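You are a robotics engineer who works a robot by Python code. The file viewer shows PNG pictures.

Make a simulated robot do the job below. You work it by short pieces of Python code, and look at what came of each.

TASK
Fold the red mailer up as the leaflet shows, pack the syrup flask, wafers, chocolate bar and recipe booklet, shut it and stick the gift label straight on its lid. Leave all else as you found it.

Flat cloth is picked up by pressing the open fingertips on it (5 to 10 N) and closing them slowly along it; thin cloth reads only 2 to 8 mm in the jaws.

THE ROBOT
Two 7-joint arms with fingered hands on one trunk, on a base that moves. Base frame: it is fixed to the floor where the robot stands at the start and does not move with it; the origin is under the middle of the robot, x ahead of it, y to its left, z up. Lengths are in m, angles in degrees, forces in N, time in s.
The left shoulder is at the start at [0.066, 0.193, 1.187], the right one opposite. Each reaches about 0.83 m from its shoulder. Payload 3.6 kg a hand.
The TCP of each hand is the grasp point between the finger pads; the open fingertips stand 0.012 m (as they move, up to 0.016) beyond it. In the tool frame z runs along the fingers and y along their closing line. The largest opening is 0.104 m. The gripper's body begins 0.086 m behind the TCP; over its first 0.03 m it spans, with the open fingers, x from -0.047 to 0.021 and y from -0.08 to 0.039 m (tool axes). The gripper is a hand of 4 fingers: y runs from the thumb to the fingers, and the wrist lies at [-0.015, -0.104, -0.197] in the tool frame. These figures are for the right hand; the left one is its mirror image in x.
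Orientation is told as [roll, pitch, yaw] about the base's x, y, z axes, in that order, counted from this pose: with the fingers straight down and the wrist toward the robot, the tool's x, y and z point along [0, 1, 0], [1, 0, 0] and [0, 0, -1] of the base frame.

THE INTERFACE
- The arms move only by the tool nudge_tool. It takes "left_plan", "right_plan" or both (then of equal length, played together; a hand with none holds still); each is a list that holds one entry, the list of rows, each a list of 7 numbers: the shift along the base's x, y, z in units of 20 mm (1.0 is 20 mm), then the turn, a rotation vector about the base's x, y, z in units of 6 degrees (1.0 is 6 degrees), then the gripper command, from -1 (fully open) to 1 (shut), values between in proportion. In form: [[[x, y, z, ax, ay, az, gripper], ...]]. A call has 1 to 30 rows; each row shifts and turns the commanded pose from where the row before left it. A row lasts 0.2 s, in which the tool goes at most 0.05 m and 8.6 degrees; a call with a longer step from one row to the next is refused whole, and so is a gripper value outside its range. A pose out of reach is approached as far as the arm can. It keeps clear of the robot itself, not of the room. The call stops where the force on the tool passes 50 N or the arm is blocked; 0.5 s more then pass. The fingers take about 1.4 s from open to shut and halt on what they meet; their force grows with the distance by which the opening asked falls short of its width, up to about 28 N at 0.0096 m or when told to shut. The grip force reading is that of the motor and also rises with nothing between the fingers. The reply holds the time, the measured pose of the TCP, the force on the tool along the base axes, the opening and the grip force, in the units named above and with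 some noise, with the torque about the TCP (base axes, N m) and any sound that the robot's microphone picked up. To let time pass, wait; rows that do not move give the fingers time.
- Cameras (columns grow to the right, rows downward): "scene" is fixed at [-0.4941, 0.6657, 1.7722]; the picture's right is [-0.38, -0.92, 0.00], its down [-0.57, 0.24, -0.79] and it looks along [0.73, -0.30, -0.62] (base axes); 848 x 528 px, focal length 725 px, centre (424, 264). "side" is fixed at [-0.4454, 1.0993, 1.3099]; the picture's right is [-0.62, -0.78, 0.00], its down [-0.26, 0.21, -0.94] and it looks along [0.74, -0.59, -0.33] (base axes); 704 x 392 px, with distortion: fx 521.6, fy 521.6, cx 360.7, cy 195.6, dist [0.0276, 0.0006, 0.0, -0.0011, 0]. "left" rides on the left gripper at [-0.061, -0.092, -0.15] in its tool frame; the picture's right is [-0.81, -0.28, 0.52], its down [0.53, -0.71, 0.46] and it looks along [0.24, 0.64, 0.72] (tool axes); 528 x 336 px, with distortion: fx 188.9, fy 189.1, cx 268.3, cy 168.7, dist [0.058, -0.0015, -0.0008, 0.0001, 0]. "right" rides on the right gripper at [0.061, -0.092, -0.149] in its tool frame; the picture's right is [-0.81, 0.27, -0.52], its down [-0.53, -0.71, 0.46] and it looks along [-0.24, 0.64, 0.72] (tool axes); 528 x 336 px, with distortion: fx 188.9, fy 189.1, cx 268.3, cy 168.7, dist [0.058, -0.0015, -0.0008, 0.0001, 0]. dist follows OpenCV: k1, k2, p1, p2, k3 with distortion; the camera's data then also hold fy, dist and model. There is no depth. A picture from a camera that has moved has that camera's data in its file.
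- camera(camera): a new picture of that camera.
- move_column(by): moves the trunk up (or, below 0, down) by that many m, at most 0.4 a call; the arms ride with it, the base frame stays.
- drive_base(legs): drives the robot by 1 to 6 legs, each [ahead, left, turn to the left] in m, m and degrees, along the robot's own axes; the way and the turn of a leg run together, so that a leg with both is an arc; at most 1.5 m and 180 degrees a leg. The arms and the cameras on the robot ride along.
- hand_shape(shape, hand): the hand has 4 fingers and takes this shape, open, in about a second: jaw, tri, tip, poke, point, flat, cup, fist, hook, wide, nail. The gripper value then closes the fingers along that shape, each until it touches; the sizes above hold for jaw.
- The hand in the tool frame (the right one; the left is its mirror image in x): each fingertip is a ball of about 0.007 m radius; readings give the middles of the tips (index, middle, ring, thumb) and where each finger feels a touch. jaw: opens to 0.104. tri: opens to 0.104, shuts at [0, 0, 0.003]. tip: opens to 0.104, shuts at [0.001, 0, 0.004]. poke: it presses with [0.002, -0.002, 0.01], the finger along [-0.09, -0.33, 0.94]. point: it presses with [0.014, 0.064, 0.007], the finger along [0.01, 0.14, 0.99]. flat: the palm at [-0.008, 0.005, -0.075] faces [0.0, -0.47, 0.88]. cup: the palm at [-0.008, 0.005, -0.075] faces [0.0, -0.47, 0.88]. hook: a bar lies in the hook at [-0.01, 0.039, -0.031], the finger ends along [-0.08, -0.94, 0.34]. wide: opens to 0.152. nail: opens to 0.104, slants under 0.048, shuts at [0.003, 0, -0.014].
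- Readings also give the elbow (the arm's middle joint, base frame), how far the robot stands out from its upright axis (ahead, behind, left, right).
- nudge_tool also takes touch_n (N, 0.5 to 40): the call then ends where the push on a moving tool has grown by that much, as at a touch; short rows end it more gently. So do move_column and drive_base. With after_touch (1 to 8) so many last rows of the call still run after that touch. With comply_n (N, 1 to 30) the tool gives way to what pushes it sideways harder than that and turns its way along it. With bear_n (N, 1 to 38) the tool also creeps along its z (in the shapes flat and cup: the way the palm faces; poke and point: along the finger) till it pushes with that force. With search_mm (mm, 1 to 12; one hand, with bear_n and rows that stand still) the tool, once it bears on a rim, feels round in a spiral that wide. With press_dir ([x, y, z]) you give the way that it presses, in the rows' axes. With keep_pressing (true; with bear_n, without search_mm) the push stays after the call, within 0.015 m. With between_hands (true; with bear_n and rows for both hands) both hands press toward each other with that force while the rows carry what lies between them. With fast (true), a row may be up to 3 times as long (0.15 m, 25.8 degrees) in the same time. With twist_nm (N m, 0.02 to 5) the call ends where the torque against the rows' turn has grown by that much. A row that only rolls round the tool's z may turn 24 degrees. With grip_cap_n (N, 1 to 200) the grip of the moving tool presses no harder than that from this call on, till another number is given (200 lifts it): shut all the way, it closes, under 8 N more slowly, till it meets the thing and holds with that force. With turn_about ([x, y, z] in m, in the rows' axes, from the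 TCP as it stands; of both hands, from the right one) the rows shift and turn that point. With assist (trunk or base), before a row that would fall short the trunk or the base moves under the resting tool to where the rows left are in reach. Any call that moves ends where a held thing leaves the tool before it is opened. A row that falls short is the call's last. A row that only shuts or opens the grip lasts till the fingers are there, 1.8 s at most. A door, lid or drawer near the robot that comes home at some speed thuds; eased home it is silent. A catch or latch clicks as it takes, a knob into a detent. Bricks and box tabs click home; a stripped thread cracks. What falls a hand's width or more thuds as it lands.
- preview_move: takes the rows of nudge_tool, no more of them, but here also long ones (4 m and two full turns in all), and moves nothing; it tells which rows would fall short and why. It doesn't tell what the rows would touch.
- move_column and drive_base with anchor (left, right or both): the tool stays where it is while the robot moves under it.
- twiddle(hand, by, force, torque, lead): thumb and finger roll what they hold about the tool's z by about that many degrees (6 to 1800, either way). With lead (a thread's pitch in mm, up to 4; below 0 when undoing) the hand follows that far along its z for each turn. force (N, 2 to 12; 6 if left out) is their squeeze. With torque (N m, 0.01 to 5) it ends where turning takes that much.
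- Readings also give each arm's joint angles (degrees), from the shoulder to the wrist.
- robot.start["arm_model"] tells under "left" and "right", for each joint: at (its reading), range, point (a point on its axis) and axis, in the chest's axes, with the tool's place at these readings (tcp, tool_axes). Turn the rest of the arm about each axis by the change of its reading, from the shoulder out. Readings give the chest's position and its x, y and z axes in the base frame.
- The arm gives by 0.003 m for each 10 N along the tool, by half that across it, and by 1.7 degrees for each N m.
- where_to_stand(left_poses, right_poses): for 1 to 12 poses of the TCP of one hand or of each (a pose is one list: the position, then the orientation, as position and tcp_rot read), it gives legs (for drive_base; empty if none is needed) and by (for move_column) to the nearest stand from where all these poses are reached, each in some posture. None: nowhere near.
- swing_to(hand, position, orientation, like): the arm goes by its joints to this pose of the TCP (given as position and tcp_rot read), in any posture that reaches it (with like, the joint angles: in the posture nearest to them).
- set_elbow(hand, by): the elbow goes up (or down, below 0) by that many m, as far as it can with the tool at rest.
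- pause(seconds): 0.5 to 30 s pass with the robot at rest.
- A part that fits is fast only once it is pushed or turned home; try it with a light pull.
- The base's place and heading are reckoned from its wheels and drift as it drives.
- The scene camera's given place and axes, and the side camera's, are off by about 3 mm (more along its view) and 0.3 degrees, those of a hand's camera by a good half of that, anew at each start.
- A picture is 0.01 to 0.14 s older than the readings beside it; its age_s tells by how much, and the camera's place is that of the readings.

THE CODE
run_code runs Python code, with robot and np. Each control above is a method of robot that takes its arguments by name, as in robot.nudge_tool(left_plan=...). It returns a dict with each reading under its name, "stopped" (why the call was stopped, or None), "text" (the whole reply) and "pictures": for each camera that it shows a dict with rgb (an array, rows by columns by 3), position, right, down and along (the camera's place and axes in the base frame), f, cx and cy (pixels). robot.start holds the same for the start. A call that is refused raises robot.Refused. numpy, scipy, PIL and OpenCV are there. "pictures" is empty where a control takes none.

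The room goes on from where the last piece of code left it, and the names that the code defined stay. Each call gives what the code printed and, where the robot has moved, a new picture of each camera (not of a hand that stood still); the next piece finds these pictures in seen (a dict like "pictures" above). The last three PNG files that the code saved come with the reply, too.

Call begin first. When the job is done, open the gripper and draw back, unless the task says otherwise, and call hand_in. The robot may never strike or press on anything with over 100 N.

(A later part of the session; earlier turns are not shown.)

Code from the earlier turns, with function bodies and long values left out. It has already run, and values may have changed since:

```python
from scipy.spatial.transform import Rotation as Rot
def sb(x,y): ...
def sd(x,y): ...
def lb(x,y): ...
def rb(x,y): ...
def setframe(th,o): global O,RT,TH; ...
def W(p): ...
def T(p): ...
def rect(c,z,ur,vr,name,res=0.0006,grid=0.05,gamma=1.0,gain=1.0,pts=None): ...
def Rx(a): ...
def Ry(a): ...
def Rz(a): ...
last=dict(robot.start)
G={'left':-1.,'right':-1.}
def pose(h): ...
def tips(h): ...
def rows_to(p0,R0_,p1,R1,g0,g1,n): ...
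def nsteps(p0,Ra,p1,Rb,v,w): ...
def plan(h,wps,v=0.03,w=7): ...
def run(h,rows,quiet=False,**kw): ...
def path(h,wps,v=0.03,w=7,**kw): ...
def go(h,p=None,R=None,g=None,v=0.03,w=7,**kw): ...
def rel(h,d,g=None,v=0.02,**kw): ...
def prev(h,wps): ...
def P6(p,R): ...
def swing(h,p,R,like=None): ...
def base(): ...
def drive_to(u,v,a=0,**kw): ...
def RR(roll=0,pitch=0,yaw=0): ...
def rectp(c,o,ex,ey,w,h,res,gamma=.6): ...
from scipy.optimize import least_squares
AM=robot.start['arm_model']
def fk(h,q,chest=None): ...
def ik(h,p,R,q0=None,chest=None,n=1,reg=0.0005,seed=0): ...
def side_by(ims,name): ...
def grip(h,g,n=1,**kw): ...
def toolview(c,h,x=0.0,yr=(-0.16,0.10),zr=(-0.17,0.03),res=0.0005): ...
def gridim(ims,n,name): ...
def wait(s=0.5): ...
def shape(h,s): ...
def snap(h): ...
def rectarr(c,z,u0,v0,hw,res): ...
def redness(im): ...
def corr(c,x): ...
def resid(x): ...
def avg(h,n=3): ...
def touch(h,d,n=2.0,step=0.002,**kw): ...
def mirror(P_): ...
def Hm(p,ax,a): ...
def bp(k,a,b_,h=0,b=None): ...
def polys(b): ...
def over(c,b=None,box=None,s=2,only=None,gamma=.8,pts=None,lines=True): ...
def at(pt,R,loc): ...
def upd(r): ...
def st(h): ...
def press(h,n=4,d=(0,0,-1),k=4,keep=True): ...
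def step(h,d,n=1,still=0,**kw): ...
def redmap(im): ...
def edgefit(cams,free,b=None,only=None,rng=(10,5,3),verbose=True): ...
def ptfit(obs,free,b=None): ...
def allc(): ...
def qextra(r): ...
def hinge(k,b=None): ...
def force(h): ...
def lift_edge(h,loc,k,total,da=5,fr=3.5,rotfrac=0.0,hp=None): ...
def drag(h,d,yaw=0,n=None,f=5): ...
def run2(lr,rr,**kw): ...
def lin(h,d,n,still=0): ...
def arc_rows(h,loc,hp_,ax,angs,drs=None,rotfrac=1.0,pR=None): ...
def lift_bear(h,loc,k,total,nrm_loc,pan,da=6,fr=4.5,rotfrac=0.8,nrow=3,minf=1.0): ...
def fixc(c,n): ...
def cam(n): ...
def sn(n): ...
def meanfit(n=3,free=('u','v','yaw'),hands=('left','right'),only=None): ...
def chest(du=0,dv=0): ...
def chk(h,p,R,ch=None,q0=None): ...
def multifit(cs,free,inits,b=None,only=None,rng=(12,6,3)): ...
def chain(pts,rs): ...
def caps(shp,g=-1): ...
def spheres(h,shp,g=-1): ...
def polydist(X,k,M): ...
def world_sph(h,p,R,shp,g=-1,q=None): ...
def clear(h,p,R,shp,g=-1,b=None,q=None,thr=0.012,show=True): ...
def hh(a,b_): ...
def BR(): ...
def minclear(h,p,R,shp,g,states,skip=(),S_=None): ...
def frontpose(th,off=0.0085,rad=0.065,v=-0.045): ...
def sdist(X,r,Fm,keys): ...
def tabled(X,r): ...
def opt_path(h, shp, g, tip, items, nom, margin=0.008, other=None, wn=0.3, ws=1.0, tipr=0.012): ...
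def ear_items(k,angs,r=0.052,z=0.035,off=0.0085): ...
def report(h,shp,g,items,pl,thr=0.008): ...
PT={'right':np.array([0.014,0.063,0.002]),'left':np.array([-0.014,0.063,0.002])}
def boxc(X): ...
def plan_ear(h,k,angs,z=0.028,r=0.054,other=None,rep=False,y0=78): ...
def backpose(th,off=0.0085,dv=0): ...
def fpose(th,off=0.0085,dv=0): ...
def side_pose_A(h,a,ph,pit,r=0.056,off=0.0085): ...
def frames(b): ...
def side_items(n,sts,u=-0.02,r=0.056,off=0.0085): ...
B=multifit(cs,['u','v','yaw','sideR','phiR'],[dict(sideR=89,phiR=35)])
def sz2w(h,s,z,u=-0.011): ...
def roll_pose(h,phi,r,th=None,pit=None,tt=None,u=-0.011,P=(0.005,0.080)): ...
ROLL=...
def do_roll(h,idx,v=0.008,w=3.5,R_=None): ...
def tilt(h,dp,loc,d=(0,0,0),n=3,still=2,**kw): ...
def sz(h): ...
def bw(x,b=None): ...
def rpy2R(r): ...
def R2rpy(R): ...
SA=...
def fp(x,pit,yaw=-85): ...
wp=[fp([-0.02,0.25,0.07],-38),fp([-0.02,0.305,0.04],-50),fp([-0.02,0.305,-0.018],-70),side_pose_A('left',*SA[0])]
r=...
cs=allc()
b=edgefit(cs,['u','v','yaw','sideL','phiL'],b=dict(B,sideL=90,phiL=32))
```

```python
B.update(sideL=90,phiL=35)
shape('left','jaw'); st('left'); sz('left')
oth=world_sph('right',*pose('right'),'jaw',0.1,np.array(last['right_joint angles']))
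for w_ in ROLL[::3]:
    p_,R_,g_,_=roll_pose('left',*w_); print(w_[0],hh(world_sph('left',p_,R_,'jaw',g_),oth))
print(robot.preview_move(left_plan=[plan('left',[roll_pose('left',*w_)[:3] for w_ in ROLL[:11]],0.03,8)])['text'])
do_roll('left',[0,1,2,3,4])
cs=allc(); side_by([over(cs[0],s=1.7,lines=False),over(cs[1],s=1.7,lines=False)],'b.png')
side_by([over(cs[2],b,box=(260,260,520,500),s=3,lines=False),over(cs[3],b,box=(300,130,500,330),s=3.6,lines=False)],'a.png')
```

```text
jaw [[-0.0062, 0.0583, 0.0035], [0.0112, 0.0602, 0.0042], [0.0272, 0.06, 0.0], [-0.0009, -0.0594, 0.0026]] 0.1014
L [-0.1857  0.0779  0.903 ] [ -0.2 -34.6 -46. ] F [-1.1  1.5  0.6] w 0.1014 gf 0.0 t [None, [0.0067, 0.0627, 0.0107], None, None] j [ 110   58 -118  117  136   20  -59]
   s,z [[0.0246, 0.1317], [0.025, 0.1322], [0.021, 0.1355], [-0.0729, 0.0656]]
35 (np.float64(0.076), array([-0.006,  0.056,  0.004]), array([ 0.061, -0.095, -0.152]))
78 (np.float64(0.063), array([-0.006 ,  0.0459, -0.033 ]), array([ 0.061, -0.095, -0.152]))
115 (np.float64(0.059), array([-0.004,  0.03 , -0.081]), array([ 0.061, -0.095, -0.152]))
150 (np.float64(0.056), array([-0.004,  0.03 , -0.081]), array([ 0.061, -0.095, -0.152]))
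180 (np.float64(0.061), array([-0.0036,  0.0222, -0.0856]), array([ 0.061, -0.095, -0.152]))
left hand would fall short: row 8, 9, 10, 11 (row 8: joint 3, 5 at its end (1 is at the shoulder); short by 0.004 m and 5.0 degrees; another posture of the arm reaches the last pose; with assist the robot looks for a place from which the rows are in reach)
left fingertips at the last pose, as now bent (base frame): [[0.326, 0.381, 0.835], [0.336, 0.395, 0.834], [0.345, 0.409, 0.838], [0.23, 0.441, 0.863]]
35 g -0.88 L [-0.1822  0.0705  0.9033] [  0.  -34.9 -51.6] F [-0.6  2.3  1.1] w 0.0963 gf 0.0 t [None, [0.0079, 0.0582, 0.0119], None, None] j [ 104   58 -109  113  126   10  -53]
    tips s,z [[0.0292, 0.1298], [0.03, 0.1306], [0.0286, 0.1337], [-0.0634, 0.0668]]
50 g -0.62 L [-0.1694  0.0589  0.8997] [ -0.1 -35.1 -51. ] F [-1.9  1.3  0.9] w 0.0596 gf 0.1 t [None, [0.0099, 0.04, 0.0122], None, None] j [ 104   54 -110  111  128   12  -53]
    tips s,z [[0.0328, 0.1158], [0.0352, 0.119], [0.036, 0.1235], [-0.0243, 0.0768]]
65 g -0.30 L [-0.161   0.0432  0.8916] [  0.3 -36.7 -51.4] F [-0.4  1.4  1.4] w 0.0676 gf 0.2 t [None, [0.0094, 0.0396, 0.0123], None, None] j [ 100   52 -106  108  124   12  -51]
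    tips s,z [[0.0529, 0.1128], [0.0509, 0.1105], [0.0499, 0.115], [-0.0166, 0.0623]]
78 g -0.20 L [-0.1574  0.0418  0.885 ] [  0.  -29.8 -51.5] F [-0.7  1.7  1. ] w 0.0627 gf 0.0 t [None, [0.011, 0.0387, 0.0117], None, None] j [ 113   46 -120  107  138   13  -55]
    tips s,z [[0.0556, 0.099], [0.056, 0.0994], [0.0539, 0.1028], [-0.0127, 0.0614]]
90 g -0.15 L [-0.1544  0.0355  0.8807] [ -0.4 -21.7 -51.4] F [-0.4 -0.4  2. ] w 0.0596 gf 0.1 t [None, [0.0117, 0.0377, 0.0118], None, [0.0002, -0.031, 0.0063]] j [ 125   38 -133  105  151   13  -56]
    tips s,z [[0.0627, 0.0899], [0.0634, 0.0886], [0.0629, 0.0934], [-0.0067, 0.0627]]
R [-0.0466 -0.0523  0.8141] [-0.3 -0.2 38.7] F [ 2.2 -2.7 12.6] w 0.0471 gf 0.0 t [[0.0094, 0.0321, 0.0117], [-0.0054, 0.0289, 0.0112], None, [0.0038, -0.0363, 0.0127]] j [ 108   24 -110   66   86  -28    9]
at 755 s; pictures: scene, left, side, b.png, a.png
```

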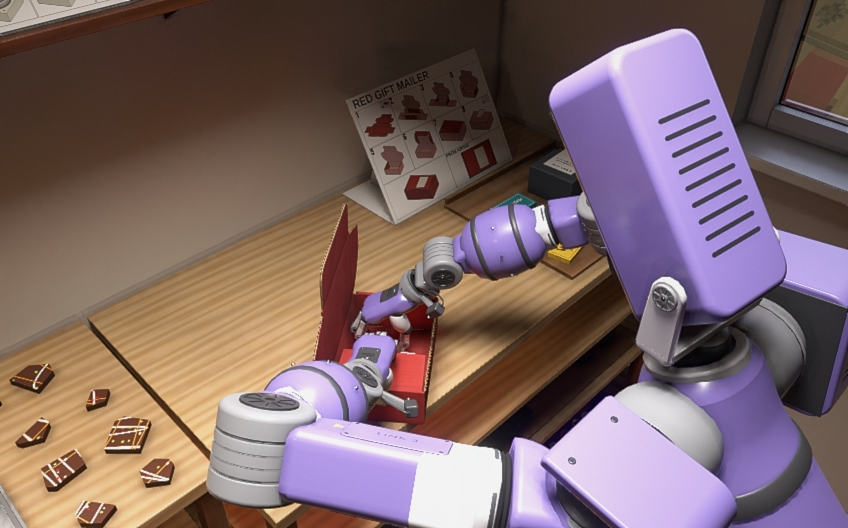

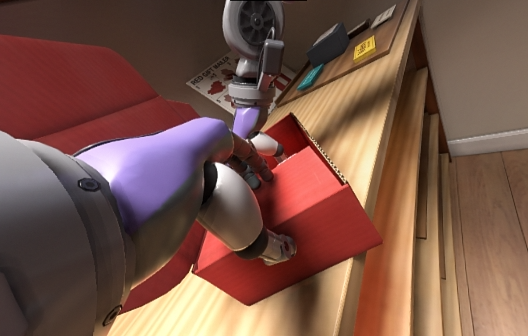

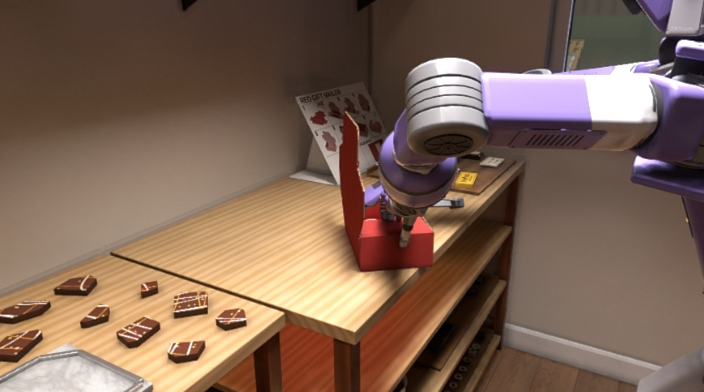

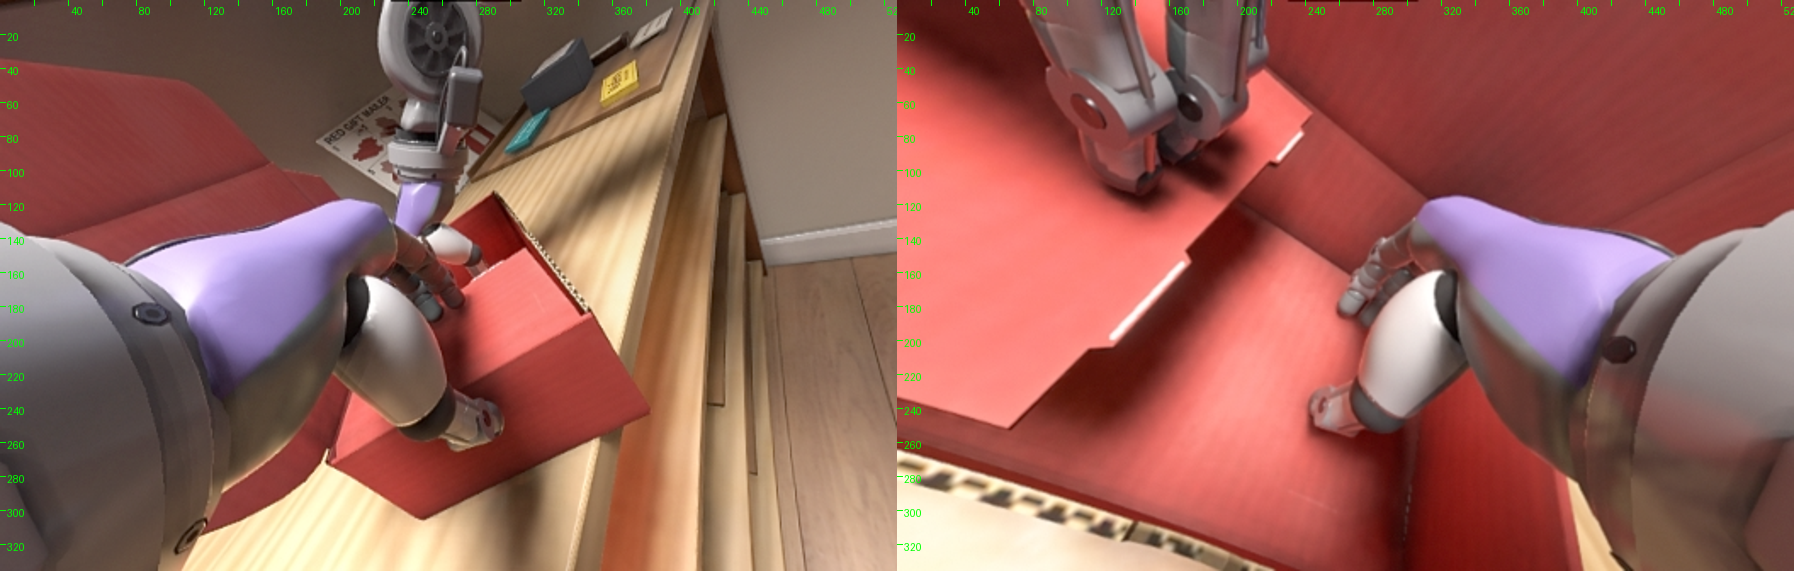

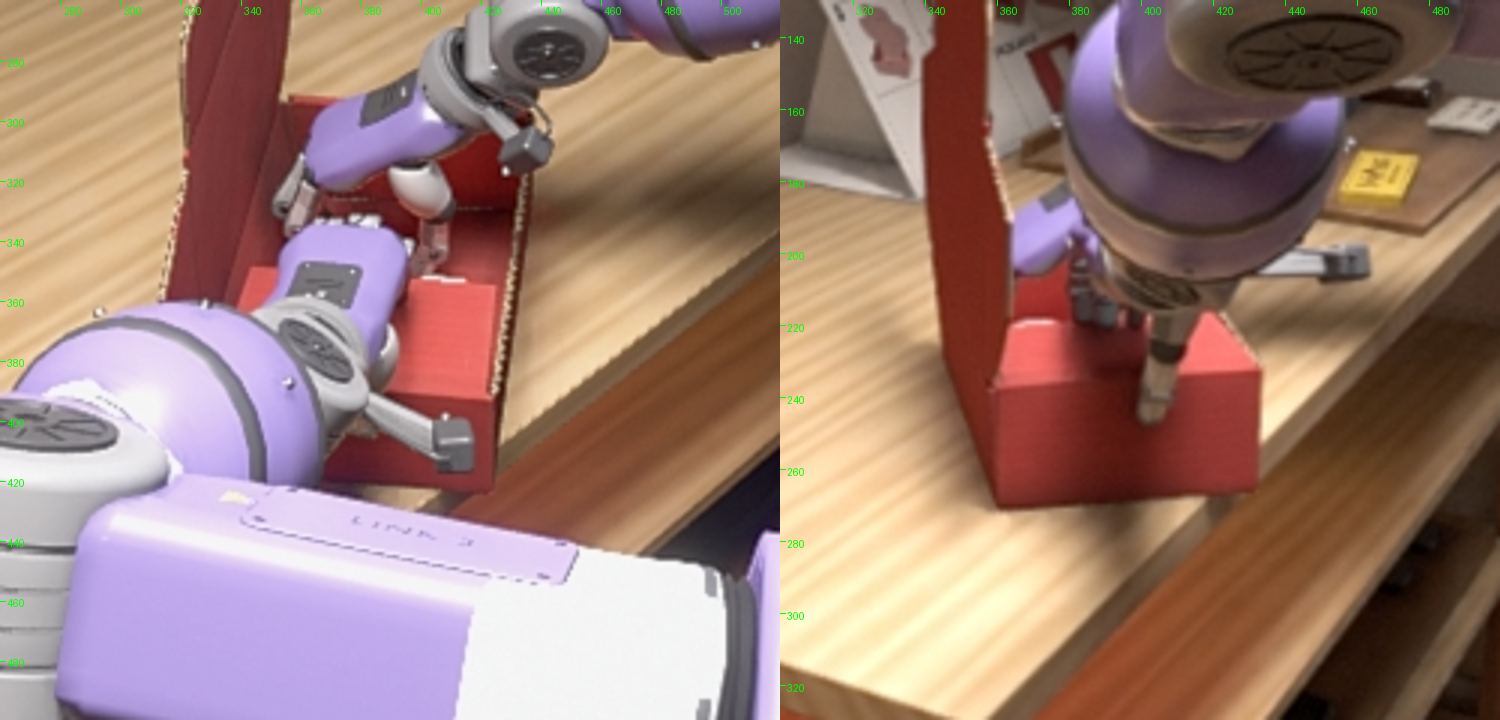

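```python
def ik_j3(h,p,R,j3,q0):
    rg=np.array(AM[h]['range']); idx=[0,1,3,4,5,6]
    def f(x):
        q=np.insert(x,2,j3); a,b_,_=fk(h,q); return np.r_[(a-p)*10,Rot.from_matrix(b_@R.T).as_rotvec()]
    r=least_squares(f,np.array(q0,float)[idx],x_scale=30,max_nfev=60); q=np.insert(r.x,2,j3); return q,np.linalg.norm(r.fun),fk(h,q)[2][3]
for i in (4,6,8,10):
    p_,R_,g_,_=roll_pose('left',*ROLL[i]); q=np.array(last['left_joint angles']); print('phi',ROLL[i][0])
    for j3 in (-140,-125,-110,-95,-80,-60,-40):
        q,e_,el=ik_j3('left',p_,R_,j3,q); print('   ',q.round(0),round(e_,3),el.round(3))
```

```text
phi 90
    [ 130.   34. -140.  105.  137.   17.  -38.] 0.0 [-0.362  0.359  1.223]
    [ 120.   42. -125.  105.  170.   12.  -80.] 0.0 [-0.379  0.387  1.181]
    [ 109.   46. -110.  105.  208.   13. -125.] 0.0 [-0.395  0.402  1.143]
    [  97.   47.  -95.  105.  226.   18. -151.] 0.0 [-0.41   0.408  1.106]
    [  86.   47.  -80.  105.  234.   25. -165.] 0.0 [-0.425  0.406  1.07 ]
    [  71.   43.  -60.  105.  237.   35. -179.] 0.0 [-0.447  0.393  1.02 ]
    [  58.   34.  -40.  105.  236.   47. -191.] 0.0 [-0.471  0.358  0.967]
phi 115
    [ 132.   29. -140.  102.  191.    9.  -85.] 0.0 [-0.349  0.33   1.239]
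    [ 123.   36. -125.  102.  231.   15. -135.] 0.0 [-0.362  0.362  1.196]
    [ 112.   40. -110.  102.  240.   24. -152.] 0.0 [-0.375  0.379  1.154]
    [ 101.   42.  -95.  102.  241.   32. -161.] 0.0 [-0.388  0.386  1.114]
    [  90.   42.  -80.  102.  241.   40. -169.] 0.0 [-0.402  0.384  1.075]
    [  75.   38.  -60.  102.  238.   51. -178.] 0.0 [-0.423  0.369  1.022]
    [  62.   29.  -40.  102.  232.   63. -189.] 0.0 [-0.446  0.33   0.967]
phi 140
    [ 134.   22. -140.   96.   88.  -14.   25.] 0.0 [-0.338  0.296  1.251]
    [ 125.   29. -125.   96.   81.  -26.   22.] 0.0 [-0.345  0.33   1.208]
    [ 115.   34. -110.   96.   76.  -37.   18.] 0.0 [-0.355  0.349  1.164]
    [104.  36. -95.  96.  71. -46.  13.] 0.0 [-0.366  0.357  1.122]
    [ 93.  35. -80.  96.  66. -55.   9.] 0.0 [-0.378  0.355  1.081]
    [ 79.  31. -60.  96.  58. -67.   2.] 0.0 [-0.398  0.338  1.025]
    [ 67.  22. -40.  96.  48. -79.  -8.] 0.0 [-0.421  0.296  0.971]
phi 160
    [ 134.   17. -140.   90.  107.  -24.   10.] 0.0 [-0.331  0.271  1.254]
    [ 125.   25. -125.   90.   92.  -35.   14.] 0.0 [-0.335  0.306  1.212]
    [ 116.   29. -110.   90.   83.  -46.   13.] 0.0 [-0.342  0.326  1.169]
    [105.  31. -95.  90.  75. -56.  11.] 0.0 [-0.352  0.334  1.126]
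    [ 95.  31. -80.  90.  68. -65.   7.] 0.0 [-0.364  0.332  1.084]
    [ 81.  26. -60.  90.  58. -77.   1.] 0.0 [-0.383  0.314  1.028]
    [ 69.  17. -40.  90.  45. -89.  -9.] 0.0 [-0.406  0.271  0.977]
at 755 s; pictures: none, as the robot has not moved
```

```python
def roll_pose2(h,w_,dy=0):
    p,R,g,pit=roll_pose(h,*w_); t=0.007+0.026*(1-g); loc=np.array([0.011 if h=='left' else -0.011,t,0.004]); c=p+R@loc
    R2=Rz(dy)@R; return c-R2@loc,R2,g
for dy in (-14,-10,-6,6,10,14):
    dys=[dy,dy,dy,dy,dy*0.6,dy*0.25,0]
    wps=[roll_pose2('left',w_,d_) for w_,d_ in zip(ROLL[4:11],dys)]
    t_=robot.preview_move(left_plan=[plan('left',wps,0.008,3.5)])['text'].split('\n')[0]; q,e_,el=ik_j3('left',wps[0][0],wps[0][1],-133,last['left_joint angles'])
    print(dy,q.round(0),t_[:200])
```

```text
-14 [ 125.   37. -133.   94.   36.   13.   51.] every row is in reach
-10 [ 125.   38. -133.   98.   62.    8.   27.] every row is in reach
-6 [ 125.   38. -133.  101.  108.    8.  -17.] every row is in reach
6 [ 125.   37. -133.  109.  163.   22.  -65.] left hand would fall short: row 6, 10, 12, 14 (row 6: joint 3, 5 at its end (1 is at the shoulder); short by 0.003 m and 3.0 degrees; another posture of the arm reaches the last pose; with assist the 
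10 [ 125.   36. -133.  111.  168.   28.  -67.] left hand would fall short: row 6, 12, 15 (row 6: joint 3, 5 at its end (1 is at the shoulder); short by 0.002 m and 4.0 degrees; another posture of the arm reaches the last pose; with assist the robo
14 [ 125.   35. -133.  113.  172.   34.  -67.] left hand would fall short: row 7, 16 (row 7: joint 3, 5 at its end (1 is at the shoulder); short by 0.002 m and 3.0 degrees; another posture of the arm reaches the last pose; with assist the robot lo
at 755 s; pictures: scene, side
```

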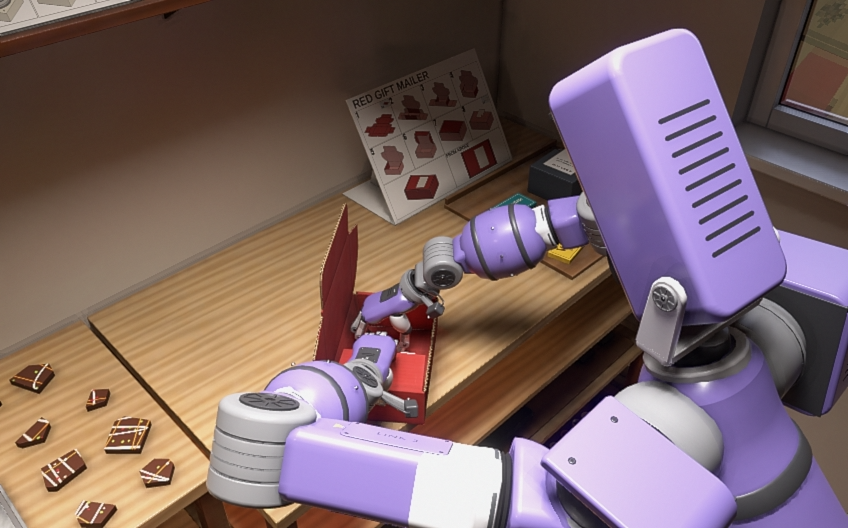

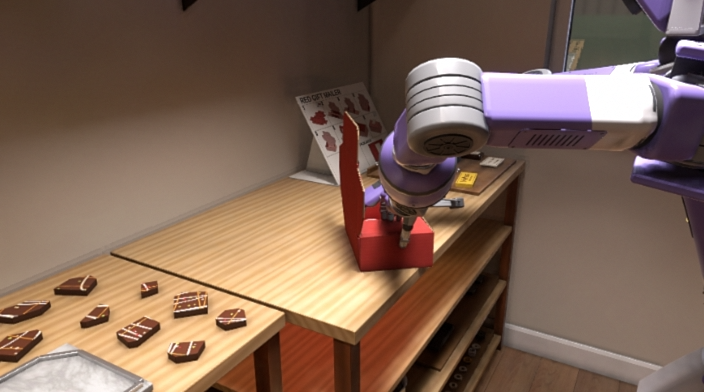

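```python
dys=[-8,-8,-8,-8,-5,-2,0]
wps=[roll_pose2('left',w_,d_) for w_,d_ in zip(ROLL[4:11],dys)]
print(robot.preview_move(left_plan=[plan('left',wps,0.008,3.5)])['text'].split('\n')[0])
for w_,wp_ in zip(ROLL[4:10],wps):
    clear('left',wp_[0],wp_[1],'jaw',wp_[2],b=dict(B,phiL=w_[0]),thr=0.02) if w_[0]==90 else None
    print(w_[0],end=' ')
    for k_ in range(3):
        r=go('left',*wp_,v=0.008,w=3.5)
        if not(r['stopped'] and 'left the tool' in r['text']): break
    sz('left')
    if r['stopped'] or np.linalg.norm(force('left'))>8: break
st('right')
cs=allc(); side_by([over(cs[0],s=1.7,lines=False),over(cs[1],s=1.7,lines=False)],'b.png')
```

```text
every row is in reach
     inL:-2@(11,36,4) sideL:1@(0,-36,3) efL:6@(0,-36,3) ebL:7@(0,-36,3) rimL:9@(0,-38,-2)
90 L [-0.1505  0.0433  0.8799] [  0.6 -21.9 -59.4] F [0.  0.3 1.2] w 0.06 gf 0.1 t [None, [0.0066, 0.0374, 0.0117], None, None] j [ 118   43 -122  100  142    0  -58]
   s,z [[0.0579, 0.0892], [0.0607, 0.0885], [0.0624, 0.0932], [-0.0099, 0.0618]]
103 L [-0.1532  0.0426  0.8725] [ -0.1 -15.  -59.3] F [0.7 0.6 1.5] w 0.0548 gf 0.1 t [[-0.0064, 0.0314, 0.0092], [0.0071, 0.0345, 0.0121], None, None] j [ 127   36 -133   99  146   -1  -53]
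   s,z [[0.0545, 0.0758], [0.0593, 0.0765], [0.0601, 0.0794], [-0.0091, 0.0593]]
115 L [-0.153   0.0428  0.8667] [ -0.1  -9.4 -59.1] F [-0.8 -0.9  2.2] w 0.0501 gf 0.0 t [[-0.0059, 0.029, 0.0086], [0.0066, 0.0328, 0.0115], None, [0.0014, -0.0239, 0.0035]] j [ 131   30 -139   97  149   -1  -49]
   s,z [[0.0543, 0.0666], [0.0561, 0.0668], [0.0557, 0.0698], [-0.0077, 0.0568]]
128 L [-0.155   0.0467  0.8595] [  0.   -3.  -59.6] F [0.4 0.4 3. ] w 0.0441 gf 4.8 t [[-0.0071, 0.0276, 0.0092], None, None, [0.0018, -0.0195, 0.0024]] j [ 135   23 -145   95  151   -5  -45]
   s,z [[0.0467, 0.0552], [0.0491, 0.0548], [0.0472, 0.0584], [-0.0094, 0.0544]]
140 L [-0.159   0.0462  0.8548] [ -0.3   3.9 -56.3] F [-1.   1.8 -0.2] w 0.0344 gf 3.4 t [[-0.0072, 0.0206, 0.0069], [0.0069, 0.022, 0.0112], None, [0.0013, -0.0168, 0.0015]] j [ 137   19 -146   94  119  -10   -6]
   s,z [[0.0381, 0.0474], [0.0401, 0.0486], [0.0391, 0.052], [-0.0078, 0.0516]]
150 L [-0.1609  0.0467  0.8515] [  0.5   8.5 -53.2] F [-1.9  2.  -0.4] w 0.0286 gf 4.2 t [[-0.0075, 0.017, 0.0072], None, None, [-0.0005, -0.0148, 0.0014]] j [ 138   15 -147   93  113  -13    5]
   s,z [[0.0347, 0.0426], [0.0347, 0.0439], [0.0343, 0.0477], [-0.0054, 0.0503]]
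R [-0.0495 -0.0496  0.8151] [-0.1  0.  38.7] F [ 0.5 -1.2 12.3] w 0.047 gf 0.1 t [[0.0104, 0.0325, 0.0124], None, None, [0.0049, -0.0355, 0.0121]] j [ 109   24 -110   66   86  -29   10]
at 762 s; pictures: scene, left, side, b.png
```

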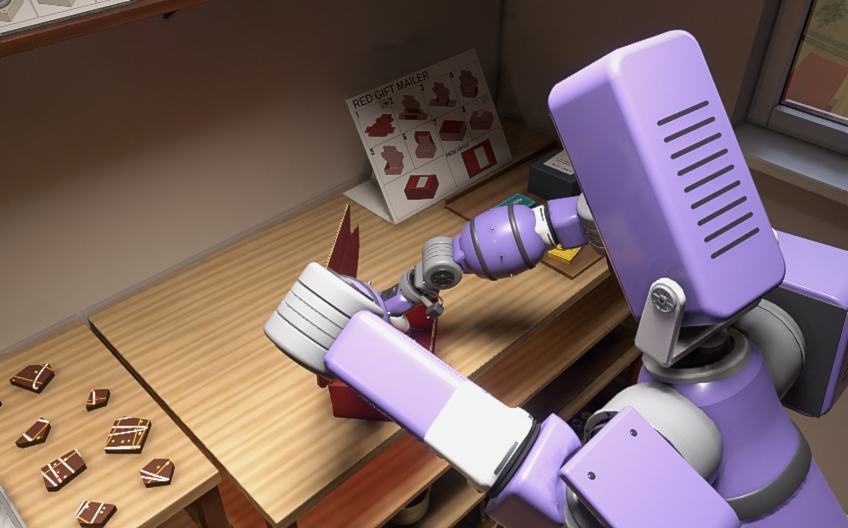

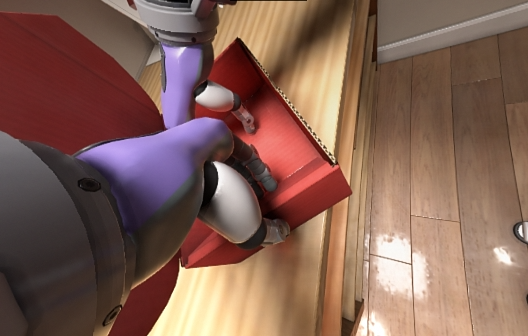

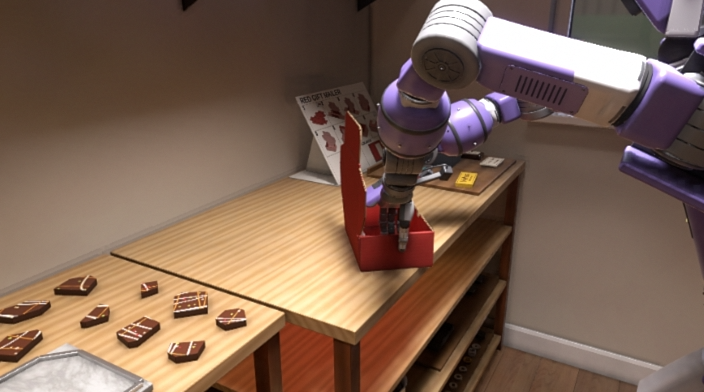

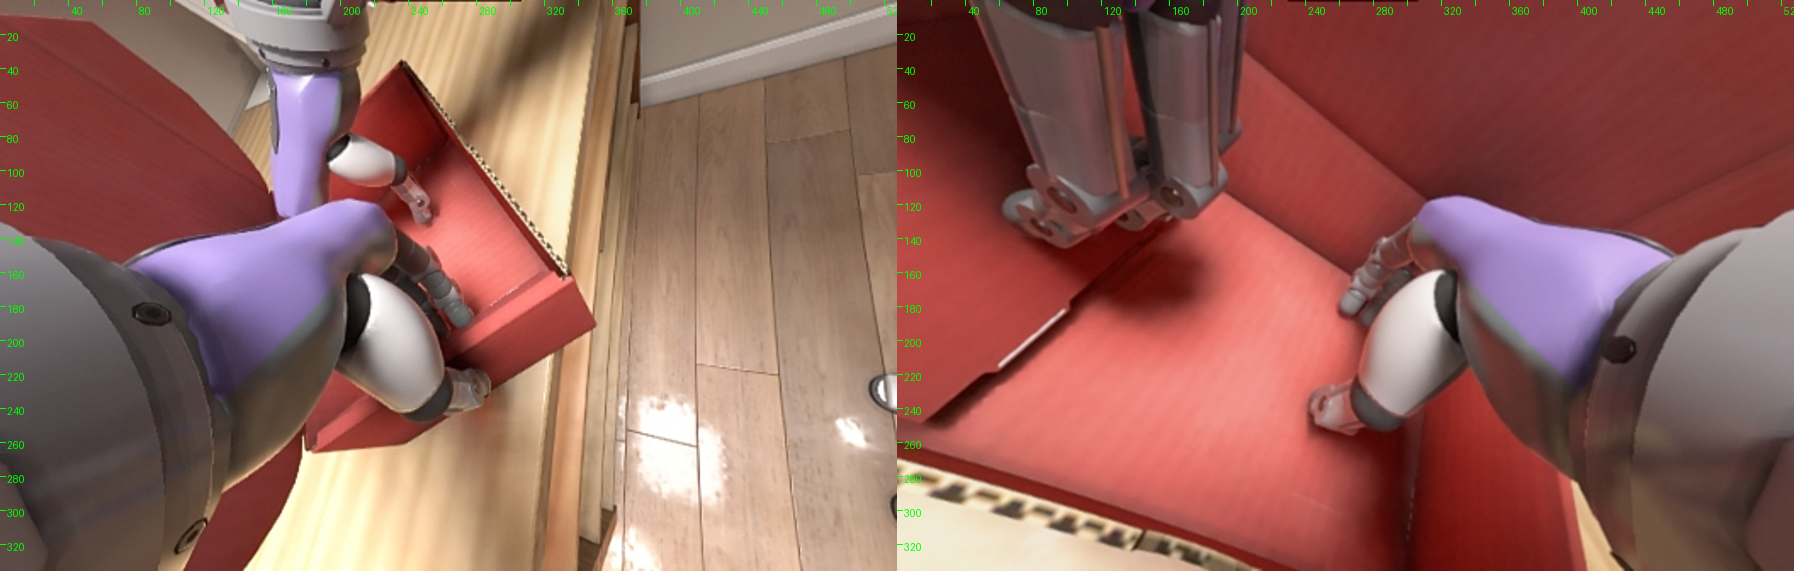

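```python
r=go('left',*wps[-1],v=0.004,w=2); sz('left')
def thumb_pose(h,g,pit,s=-0.0075,z=0.050,u=-0.011):
    t=0.007+0.026*(1-g); R=BR()@RR(0,pit,90 if h=='right' else -90)
    return sz2w(h,s,z,u)-R@np.array([0,-t,0.003]),R,g
for g_,pt_,z_ in [(0.64,13,0.0505),(0.73,12,0.051),(0.83,10.5,0.051)]:
    p_,R_,_=thumb_pose('left',g_,pt_,z=z_); pc,Rc=pose('left')
    r=run('left',rows_to(pc,Rc,p_,R_,G['left'],g_,3)+[[0,0,0,0,0,0,g_]]*2); sz('left')
    if 'click' in r['text']: break
cs=allc(); side_by([over(cs[0],s=1.7,lines=False),over(cs[1],s=1.7,lines=False)],'b.png')
```

```text
L [-0.1645  0.0484  0.853 ] [ -0.1  12.9 -51.4] F [-2.5  3.6  0.8] w 0.0228 gf 5.5 t [[-0.0064, 0.0127, 0.0062], [0.0109, 0.0121, 0.0059], None, [0.0004, -0.0102, 0.0007]] j [ 138   16 -143   92  111  -22    8]
   s,z [[0.0267, 0.0451], [0.027, 0.0448], [0.0255, 0.0474], [-0.0058, 0.0528]]
L [-0.1644  0.0489  0.8528] [ -0.2  12.9 -51.5] F [-1.2 -0.2  2. ] w 0.0214 gf 9.0 t [[-0.0057, 0.0128, 0.0057], [0.0117, 0.0139, 0.0087], [0.0277, 0.0102, 0.0033], [-0.0002, -0.0099, 0.0016]] j [ 135   18 -139   92  106  -25   10]
   s,z [[0.0264, 0.0449], [0.0267, 0.0446], [0.0245, 0.0478], [-0.0066, 0.0526]]
L [-0.1645  0.0505  0.8537] [  0.1  11.8 -51.5] F [ 1.2 -1.5  2.8] w 0.0194 gf 16.3 t [[-0.0064, 0.0129, 0.0064], [0.0094, 0.015, 0.0107], [0.0278, 0.0109, 0.0032], [0.0001, -0.0092, 0.0009]] j [ 134   21 -136   93  100  -26   14]
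   s,z [[0.0243, 0.0463], [0.0255, 0.0459], [0.0239, 0.0492], [-0.0054, 0.0525]]
L [-0.1666  0.0523  0.8525] [  0.   10.2 -51.4] F [ 3.2 -6.   3.4] w 0.0175 gf 26.1 t [[-0.0043, 0.0126, 0.005], [0.0126, 0.0153, 0.0108], [0.0277, 0.0106, 0.0029], [-0.0004, -0.0084, 0.0012]] j [ 133   25 -133   96   93  -27   18]
   s,z [[0.0214, 0.0446], [0.0229, 0.0451], [0.0212, 0.0484], [-0.0066, 0.0512]]
at 767 s; pictures: scene, left, side, b.png
```

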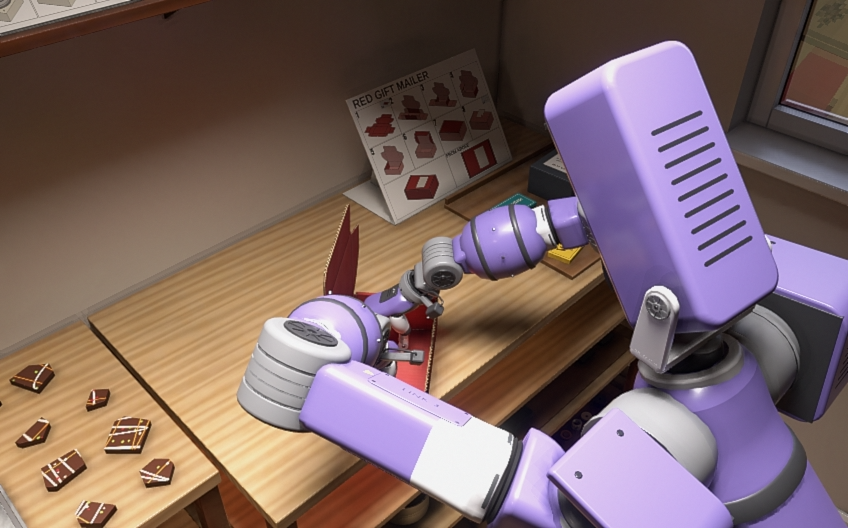

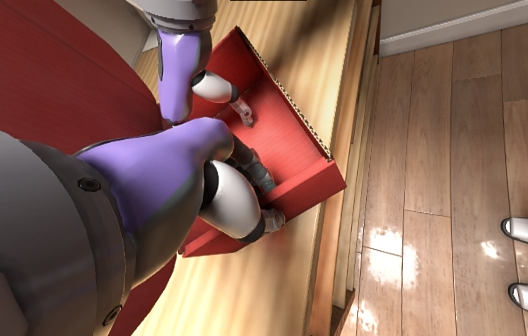

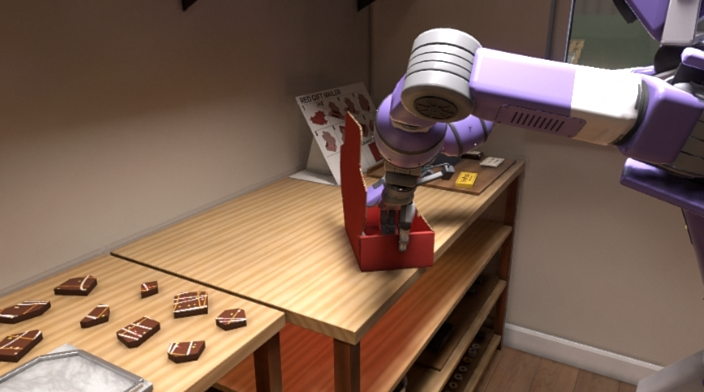

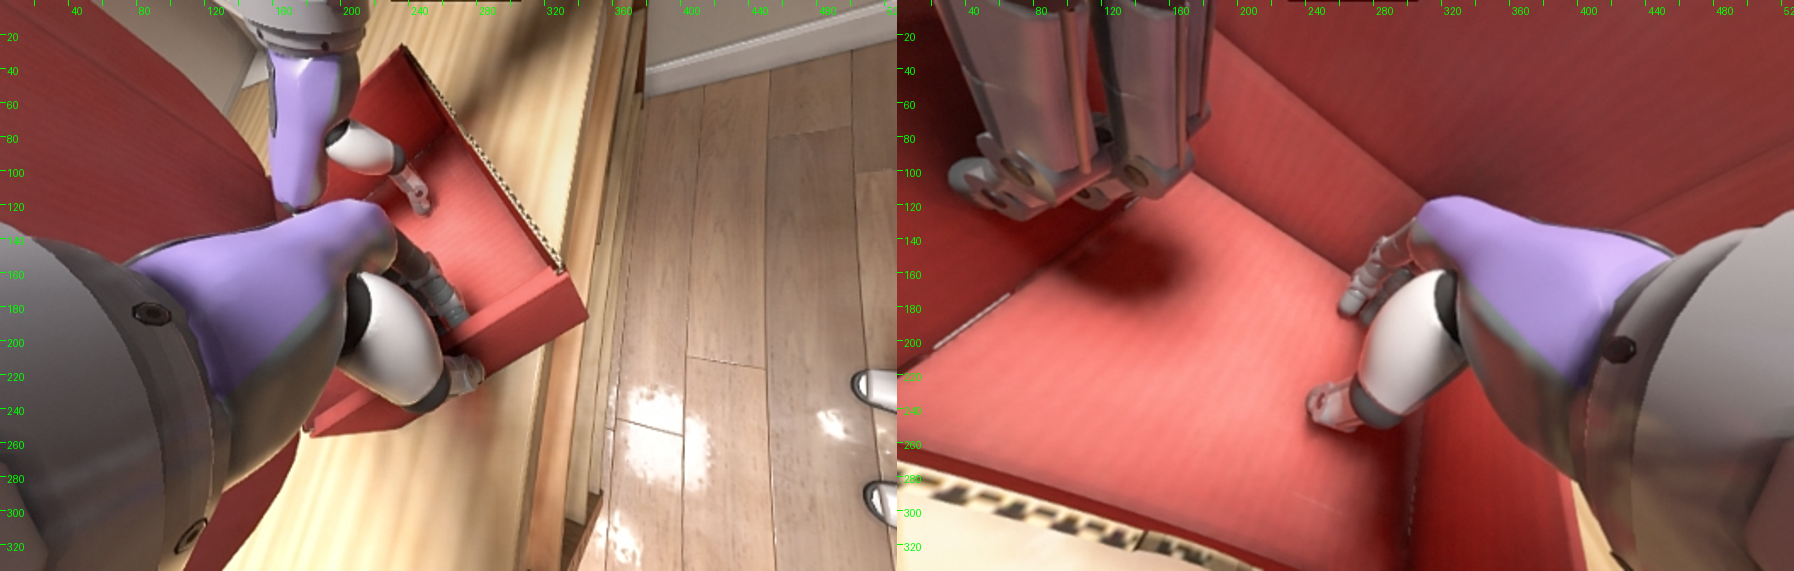

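```python
for k_ in range(3):
    p_,R_=pose('left'); chk_=R2rpy(Rot.from_rotvec(R_[:,0]*np.radians(-3)).as_matrix()@R_)
    r=tilt('left',-3,(0,-0.008,0),np.array([0,0,0.0012])+BR()@np.array([0,-0.0005,0])); sz('left')
    if 'click' in r['text'] or np.linalg.norm(force('left'))>12: break
st('right')
cs=allc(); side_by([over(cs[0],s=1.7,lines=False),over(cs[1],s=1.7,lines=False)],'b.png')
```

```text
L [-0.167   0.0549  0.8521] [  0.    7.7 -51.1] F [ 1.3 -2.1  2.3] w 0.0174 gf 25.4 t [[-0.005, 0.012, 0.0038], [0.0119, 0.0109, 0.0064], [0.0273, 0.0087, 0.0011], [-0.0003, -0.0073, 0.0]] j [ 131   28 -129   98   86  -28   21]
   s,z [[0.0184, 0.0458], [0.0189, 0.0465], [0.018, 0.0491], [-0.007, 0.0496]]
L [-0.1693  0.055   0.8541] [ -0.    5.2 -51.3] F [ 1.1 -0.8 -0. ] w 0.0161 gf 21.9 t [[-0.0063, 0.0094, 0.0039], [0.0099, 0.0104, 0.0038], [0.0269, 0.0095, 0.0008], [0.0005, -0.006, 0.0008]] j [ 128   32 -125   99   81  -29   22]
   s,z [[0.0169, 0.0482], [0.0174, 0.0491], [0.0164, 0.0517], [-0.0085, 0.0511]]
L [-0.1679  0.0538  0.8534] [ -0.1   2.3 -51.3] F [-0.6  1.1  0. ] w 0.0137 gf 16.7 t [[-0.006, 0.0089, 0.0041], [0.01, 0.0088, 0.0037], [0.0274, 0.0085, 0.0001], [-0.0003, -0.0065, 0.0022]] j [ 127   34 -125  101   76  -27   25]
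   s,z [[0.0171, 0.0483], [0.0178, 0.0489], [0.0169, 0.0523], [-0.0066, 0.0498]]
R [-0.0491 -0.0507  0.8157] [-0.2 -0.3 38.6] F [-0.7  1.  12. ] w 0.0479 gf 0.1 t [[0.0096, 0.0319, 0.0108], [-0.008, 0.0289, 0.0118], None, [0.0037, -0.0362, 0.0105]] j [ 111   25 -110   69   85  -29   12]
at 771 s; pictures: scene, left, side, b.png
```

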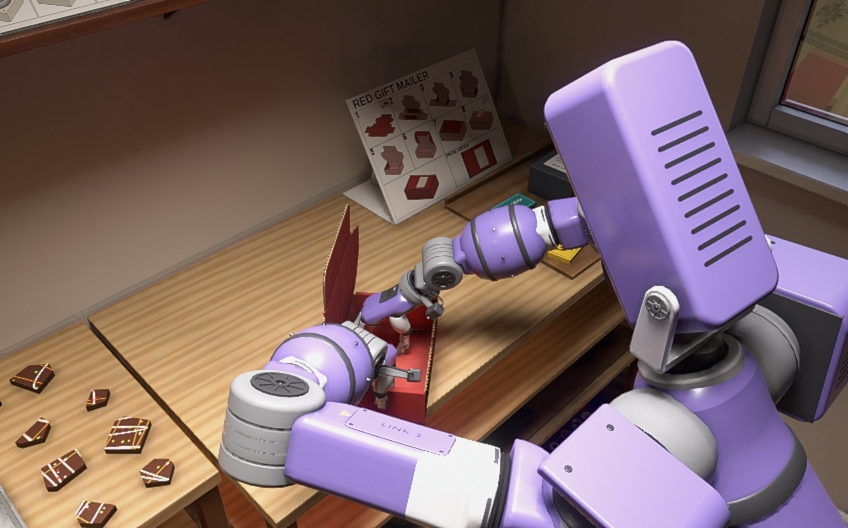

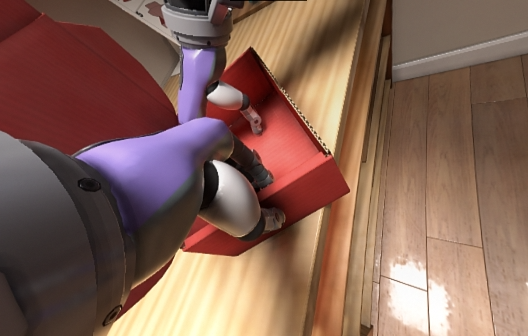

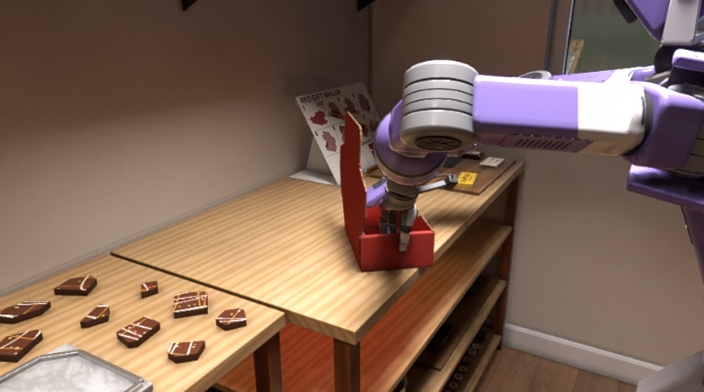

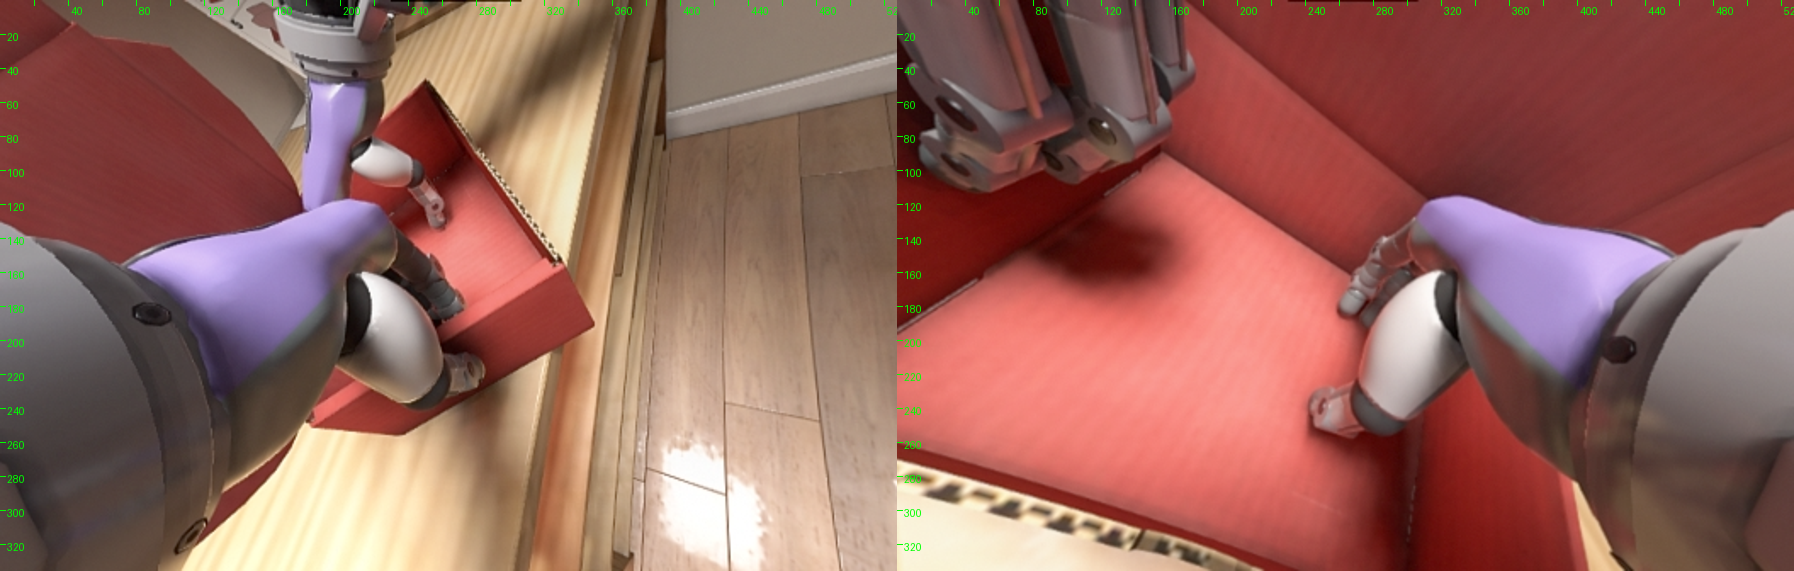

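```python
for g_ in (0.9,0.97):
    r=run('left',[[*map(float,RT@BR()@np.array([0,0.0008,0])/0.02),0,0,0,g_]]+[[0,0,0,0,0,0,g_]]*3); sz('left')
    if 'click' in r['text']: break
cs=allc(); side_by([over(cs[0],s=1.7,lines=False),over(cs[1],box=(0,40,260,240),s=3.5,lines=False)],'b.png')
```

```text
L [-0.1692  0.0548  0.8544] [ -0.    2.2 -51.3] F [-0.1 -0.1 -0.1] w 0.0119 gf 19.8 t [[-0.0054, 0.0082, 0.0045], [0.0107, 0.0088, 0.0032], [0.0268, 0.0068, 0.0002], [0.0, -0.0058, 0.0027]] j [ 127   34 -125  101   76  -27   25]
   s,z [[0.0137, 0.0497], [0.0153, 0.0507], [0.0149, 0.0536], [-0.0073, 0.0512]]
L [-0.168   0.0558  0.8535] [ -0.1   2.2 -51.1] F [1.  0.8 0.1] w 0.0083 gf 27.9 t [[-0.0096, 0.0053, 0.0033], [0.0098, 0.006, 0.0024], [0.027, 0.0054, -0.0008], [-0.0006, -0.0038, 0.0022]] j [ 127   34 -125  101   76  -27   25]
   s,z [[0.0129, 0.0477], [0.014, 0.0497], [0.013, 0.0523], [-0.0057, 0.0502]]
at 774 s; pictures: scene, left, side, b.png
```

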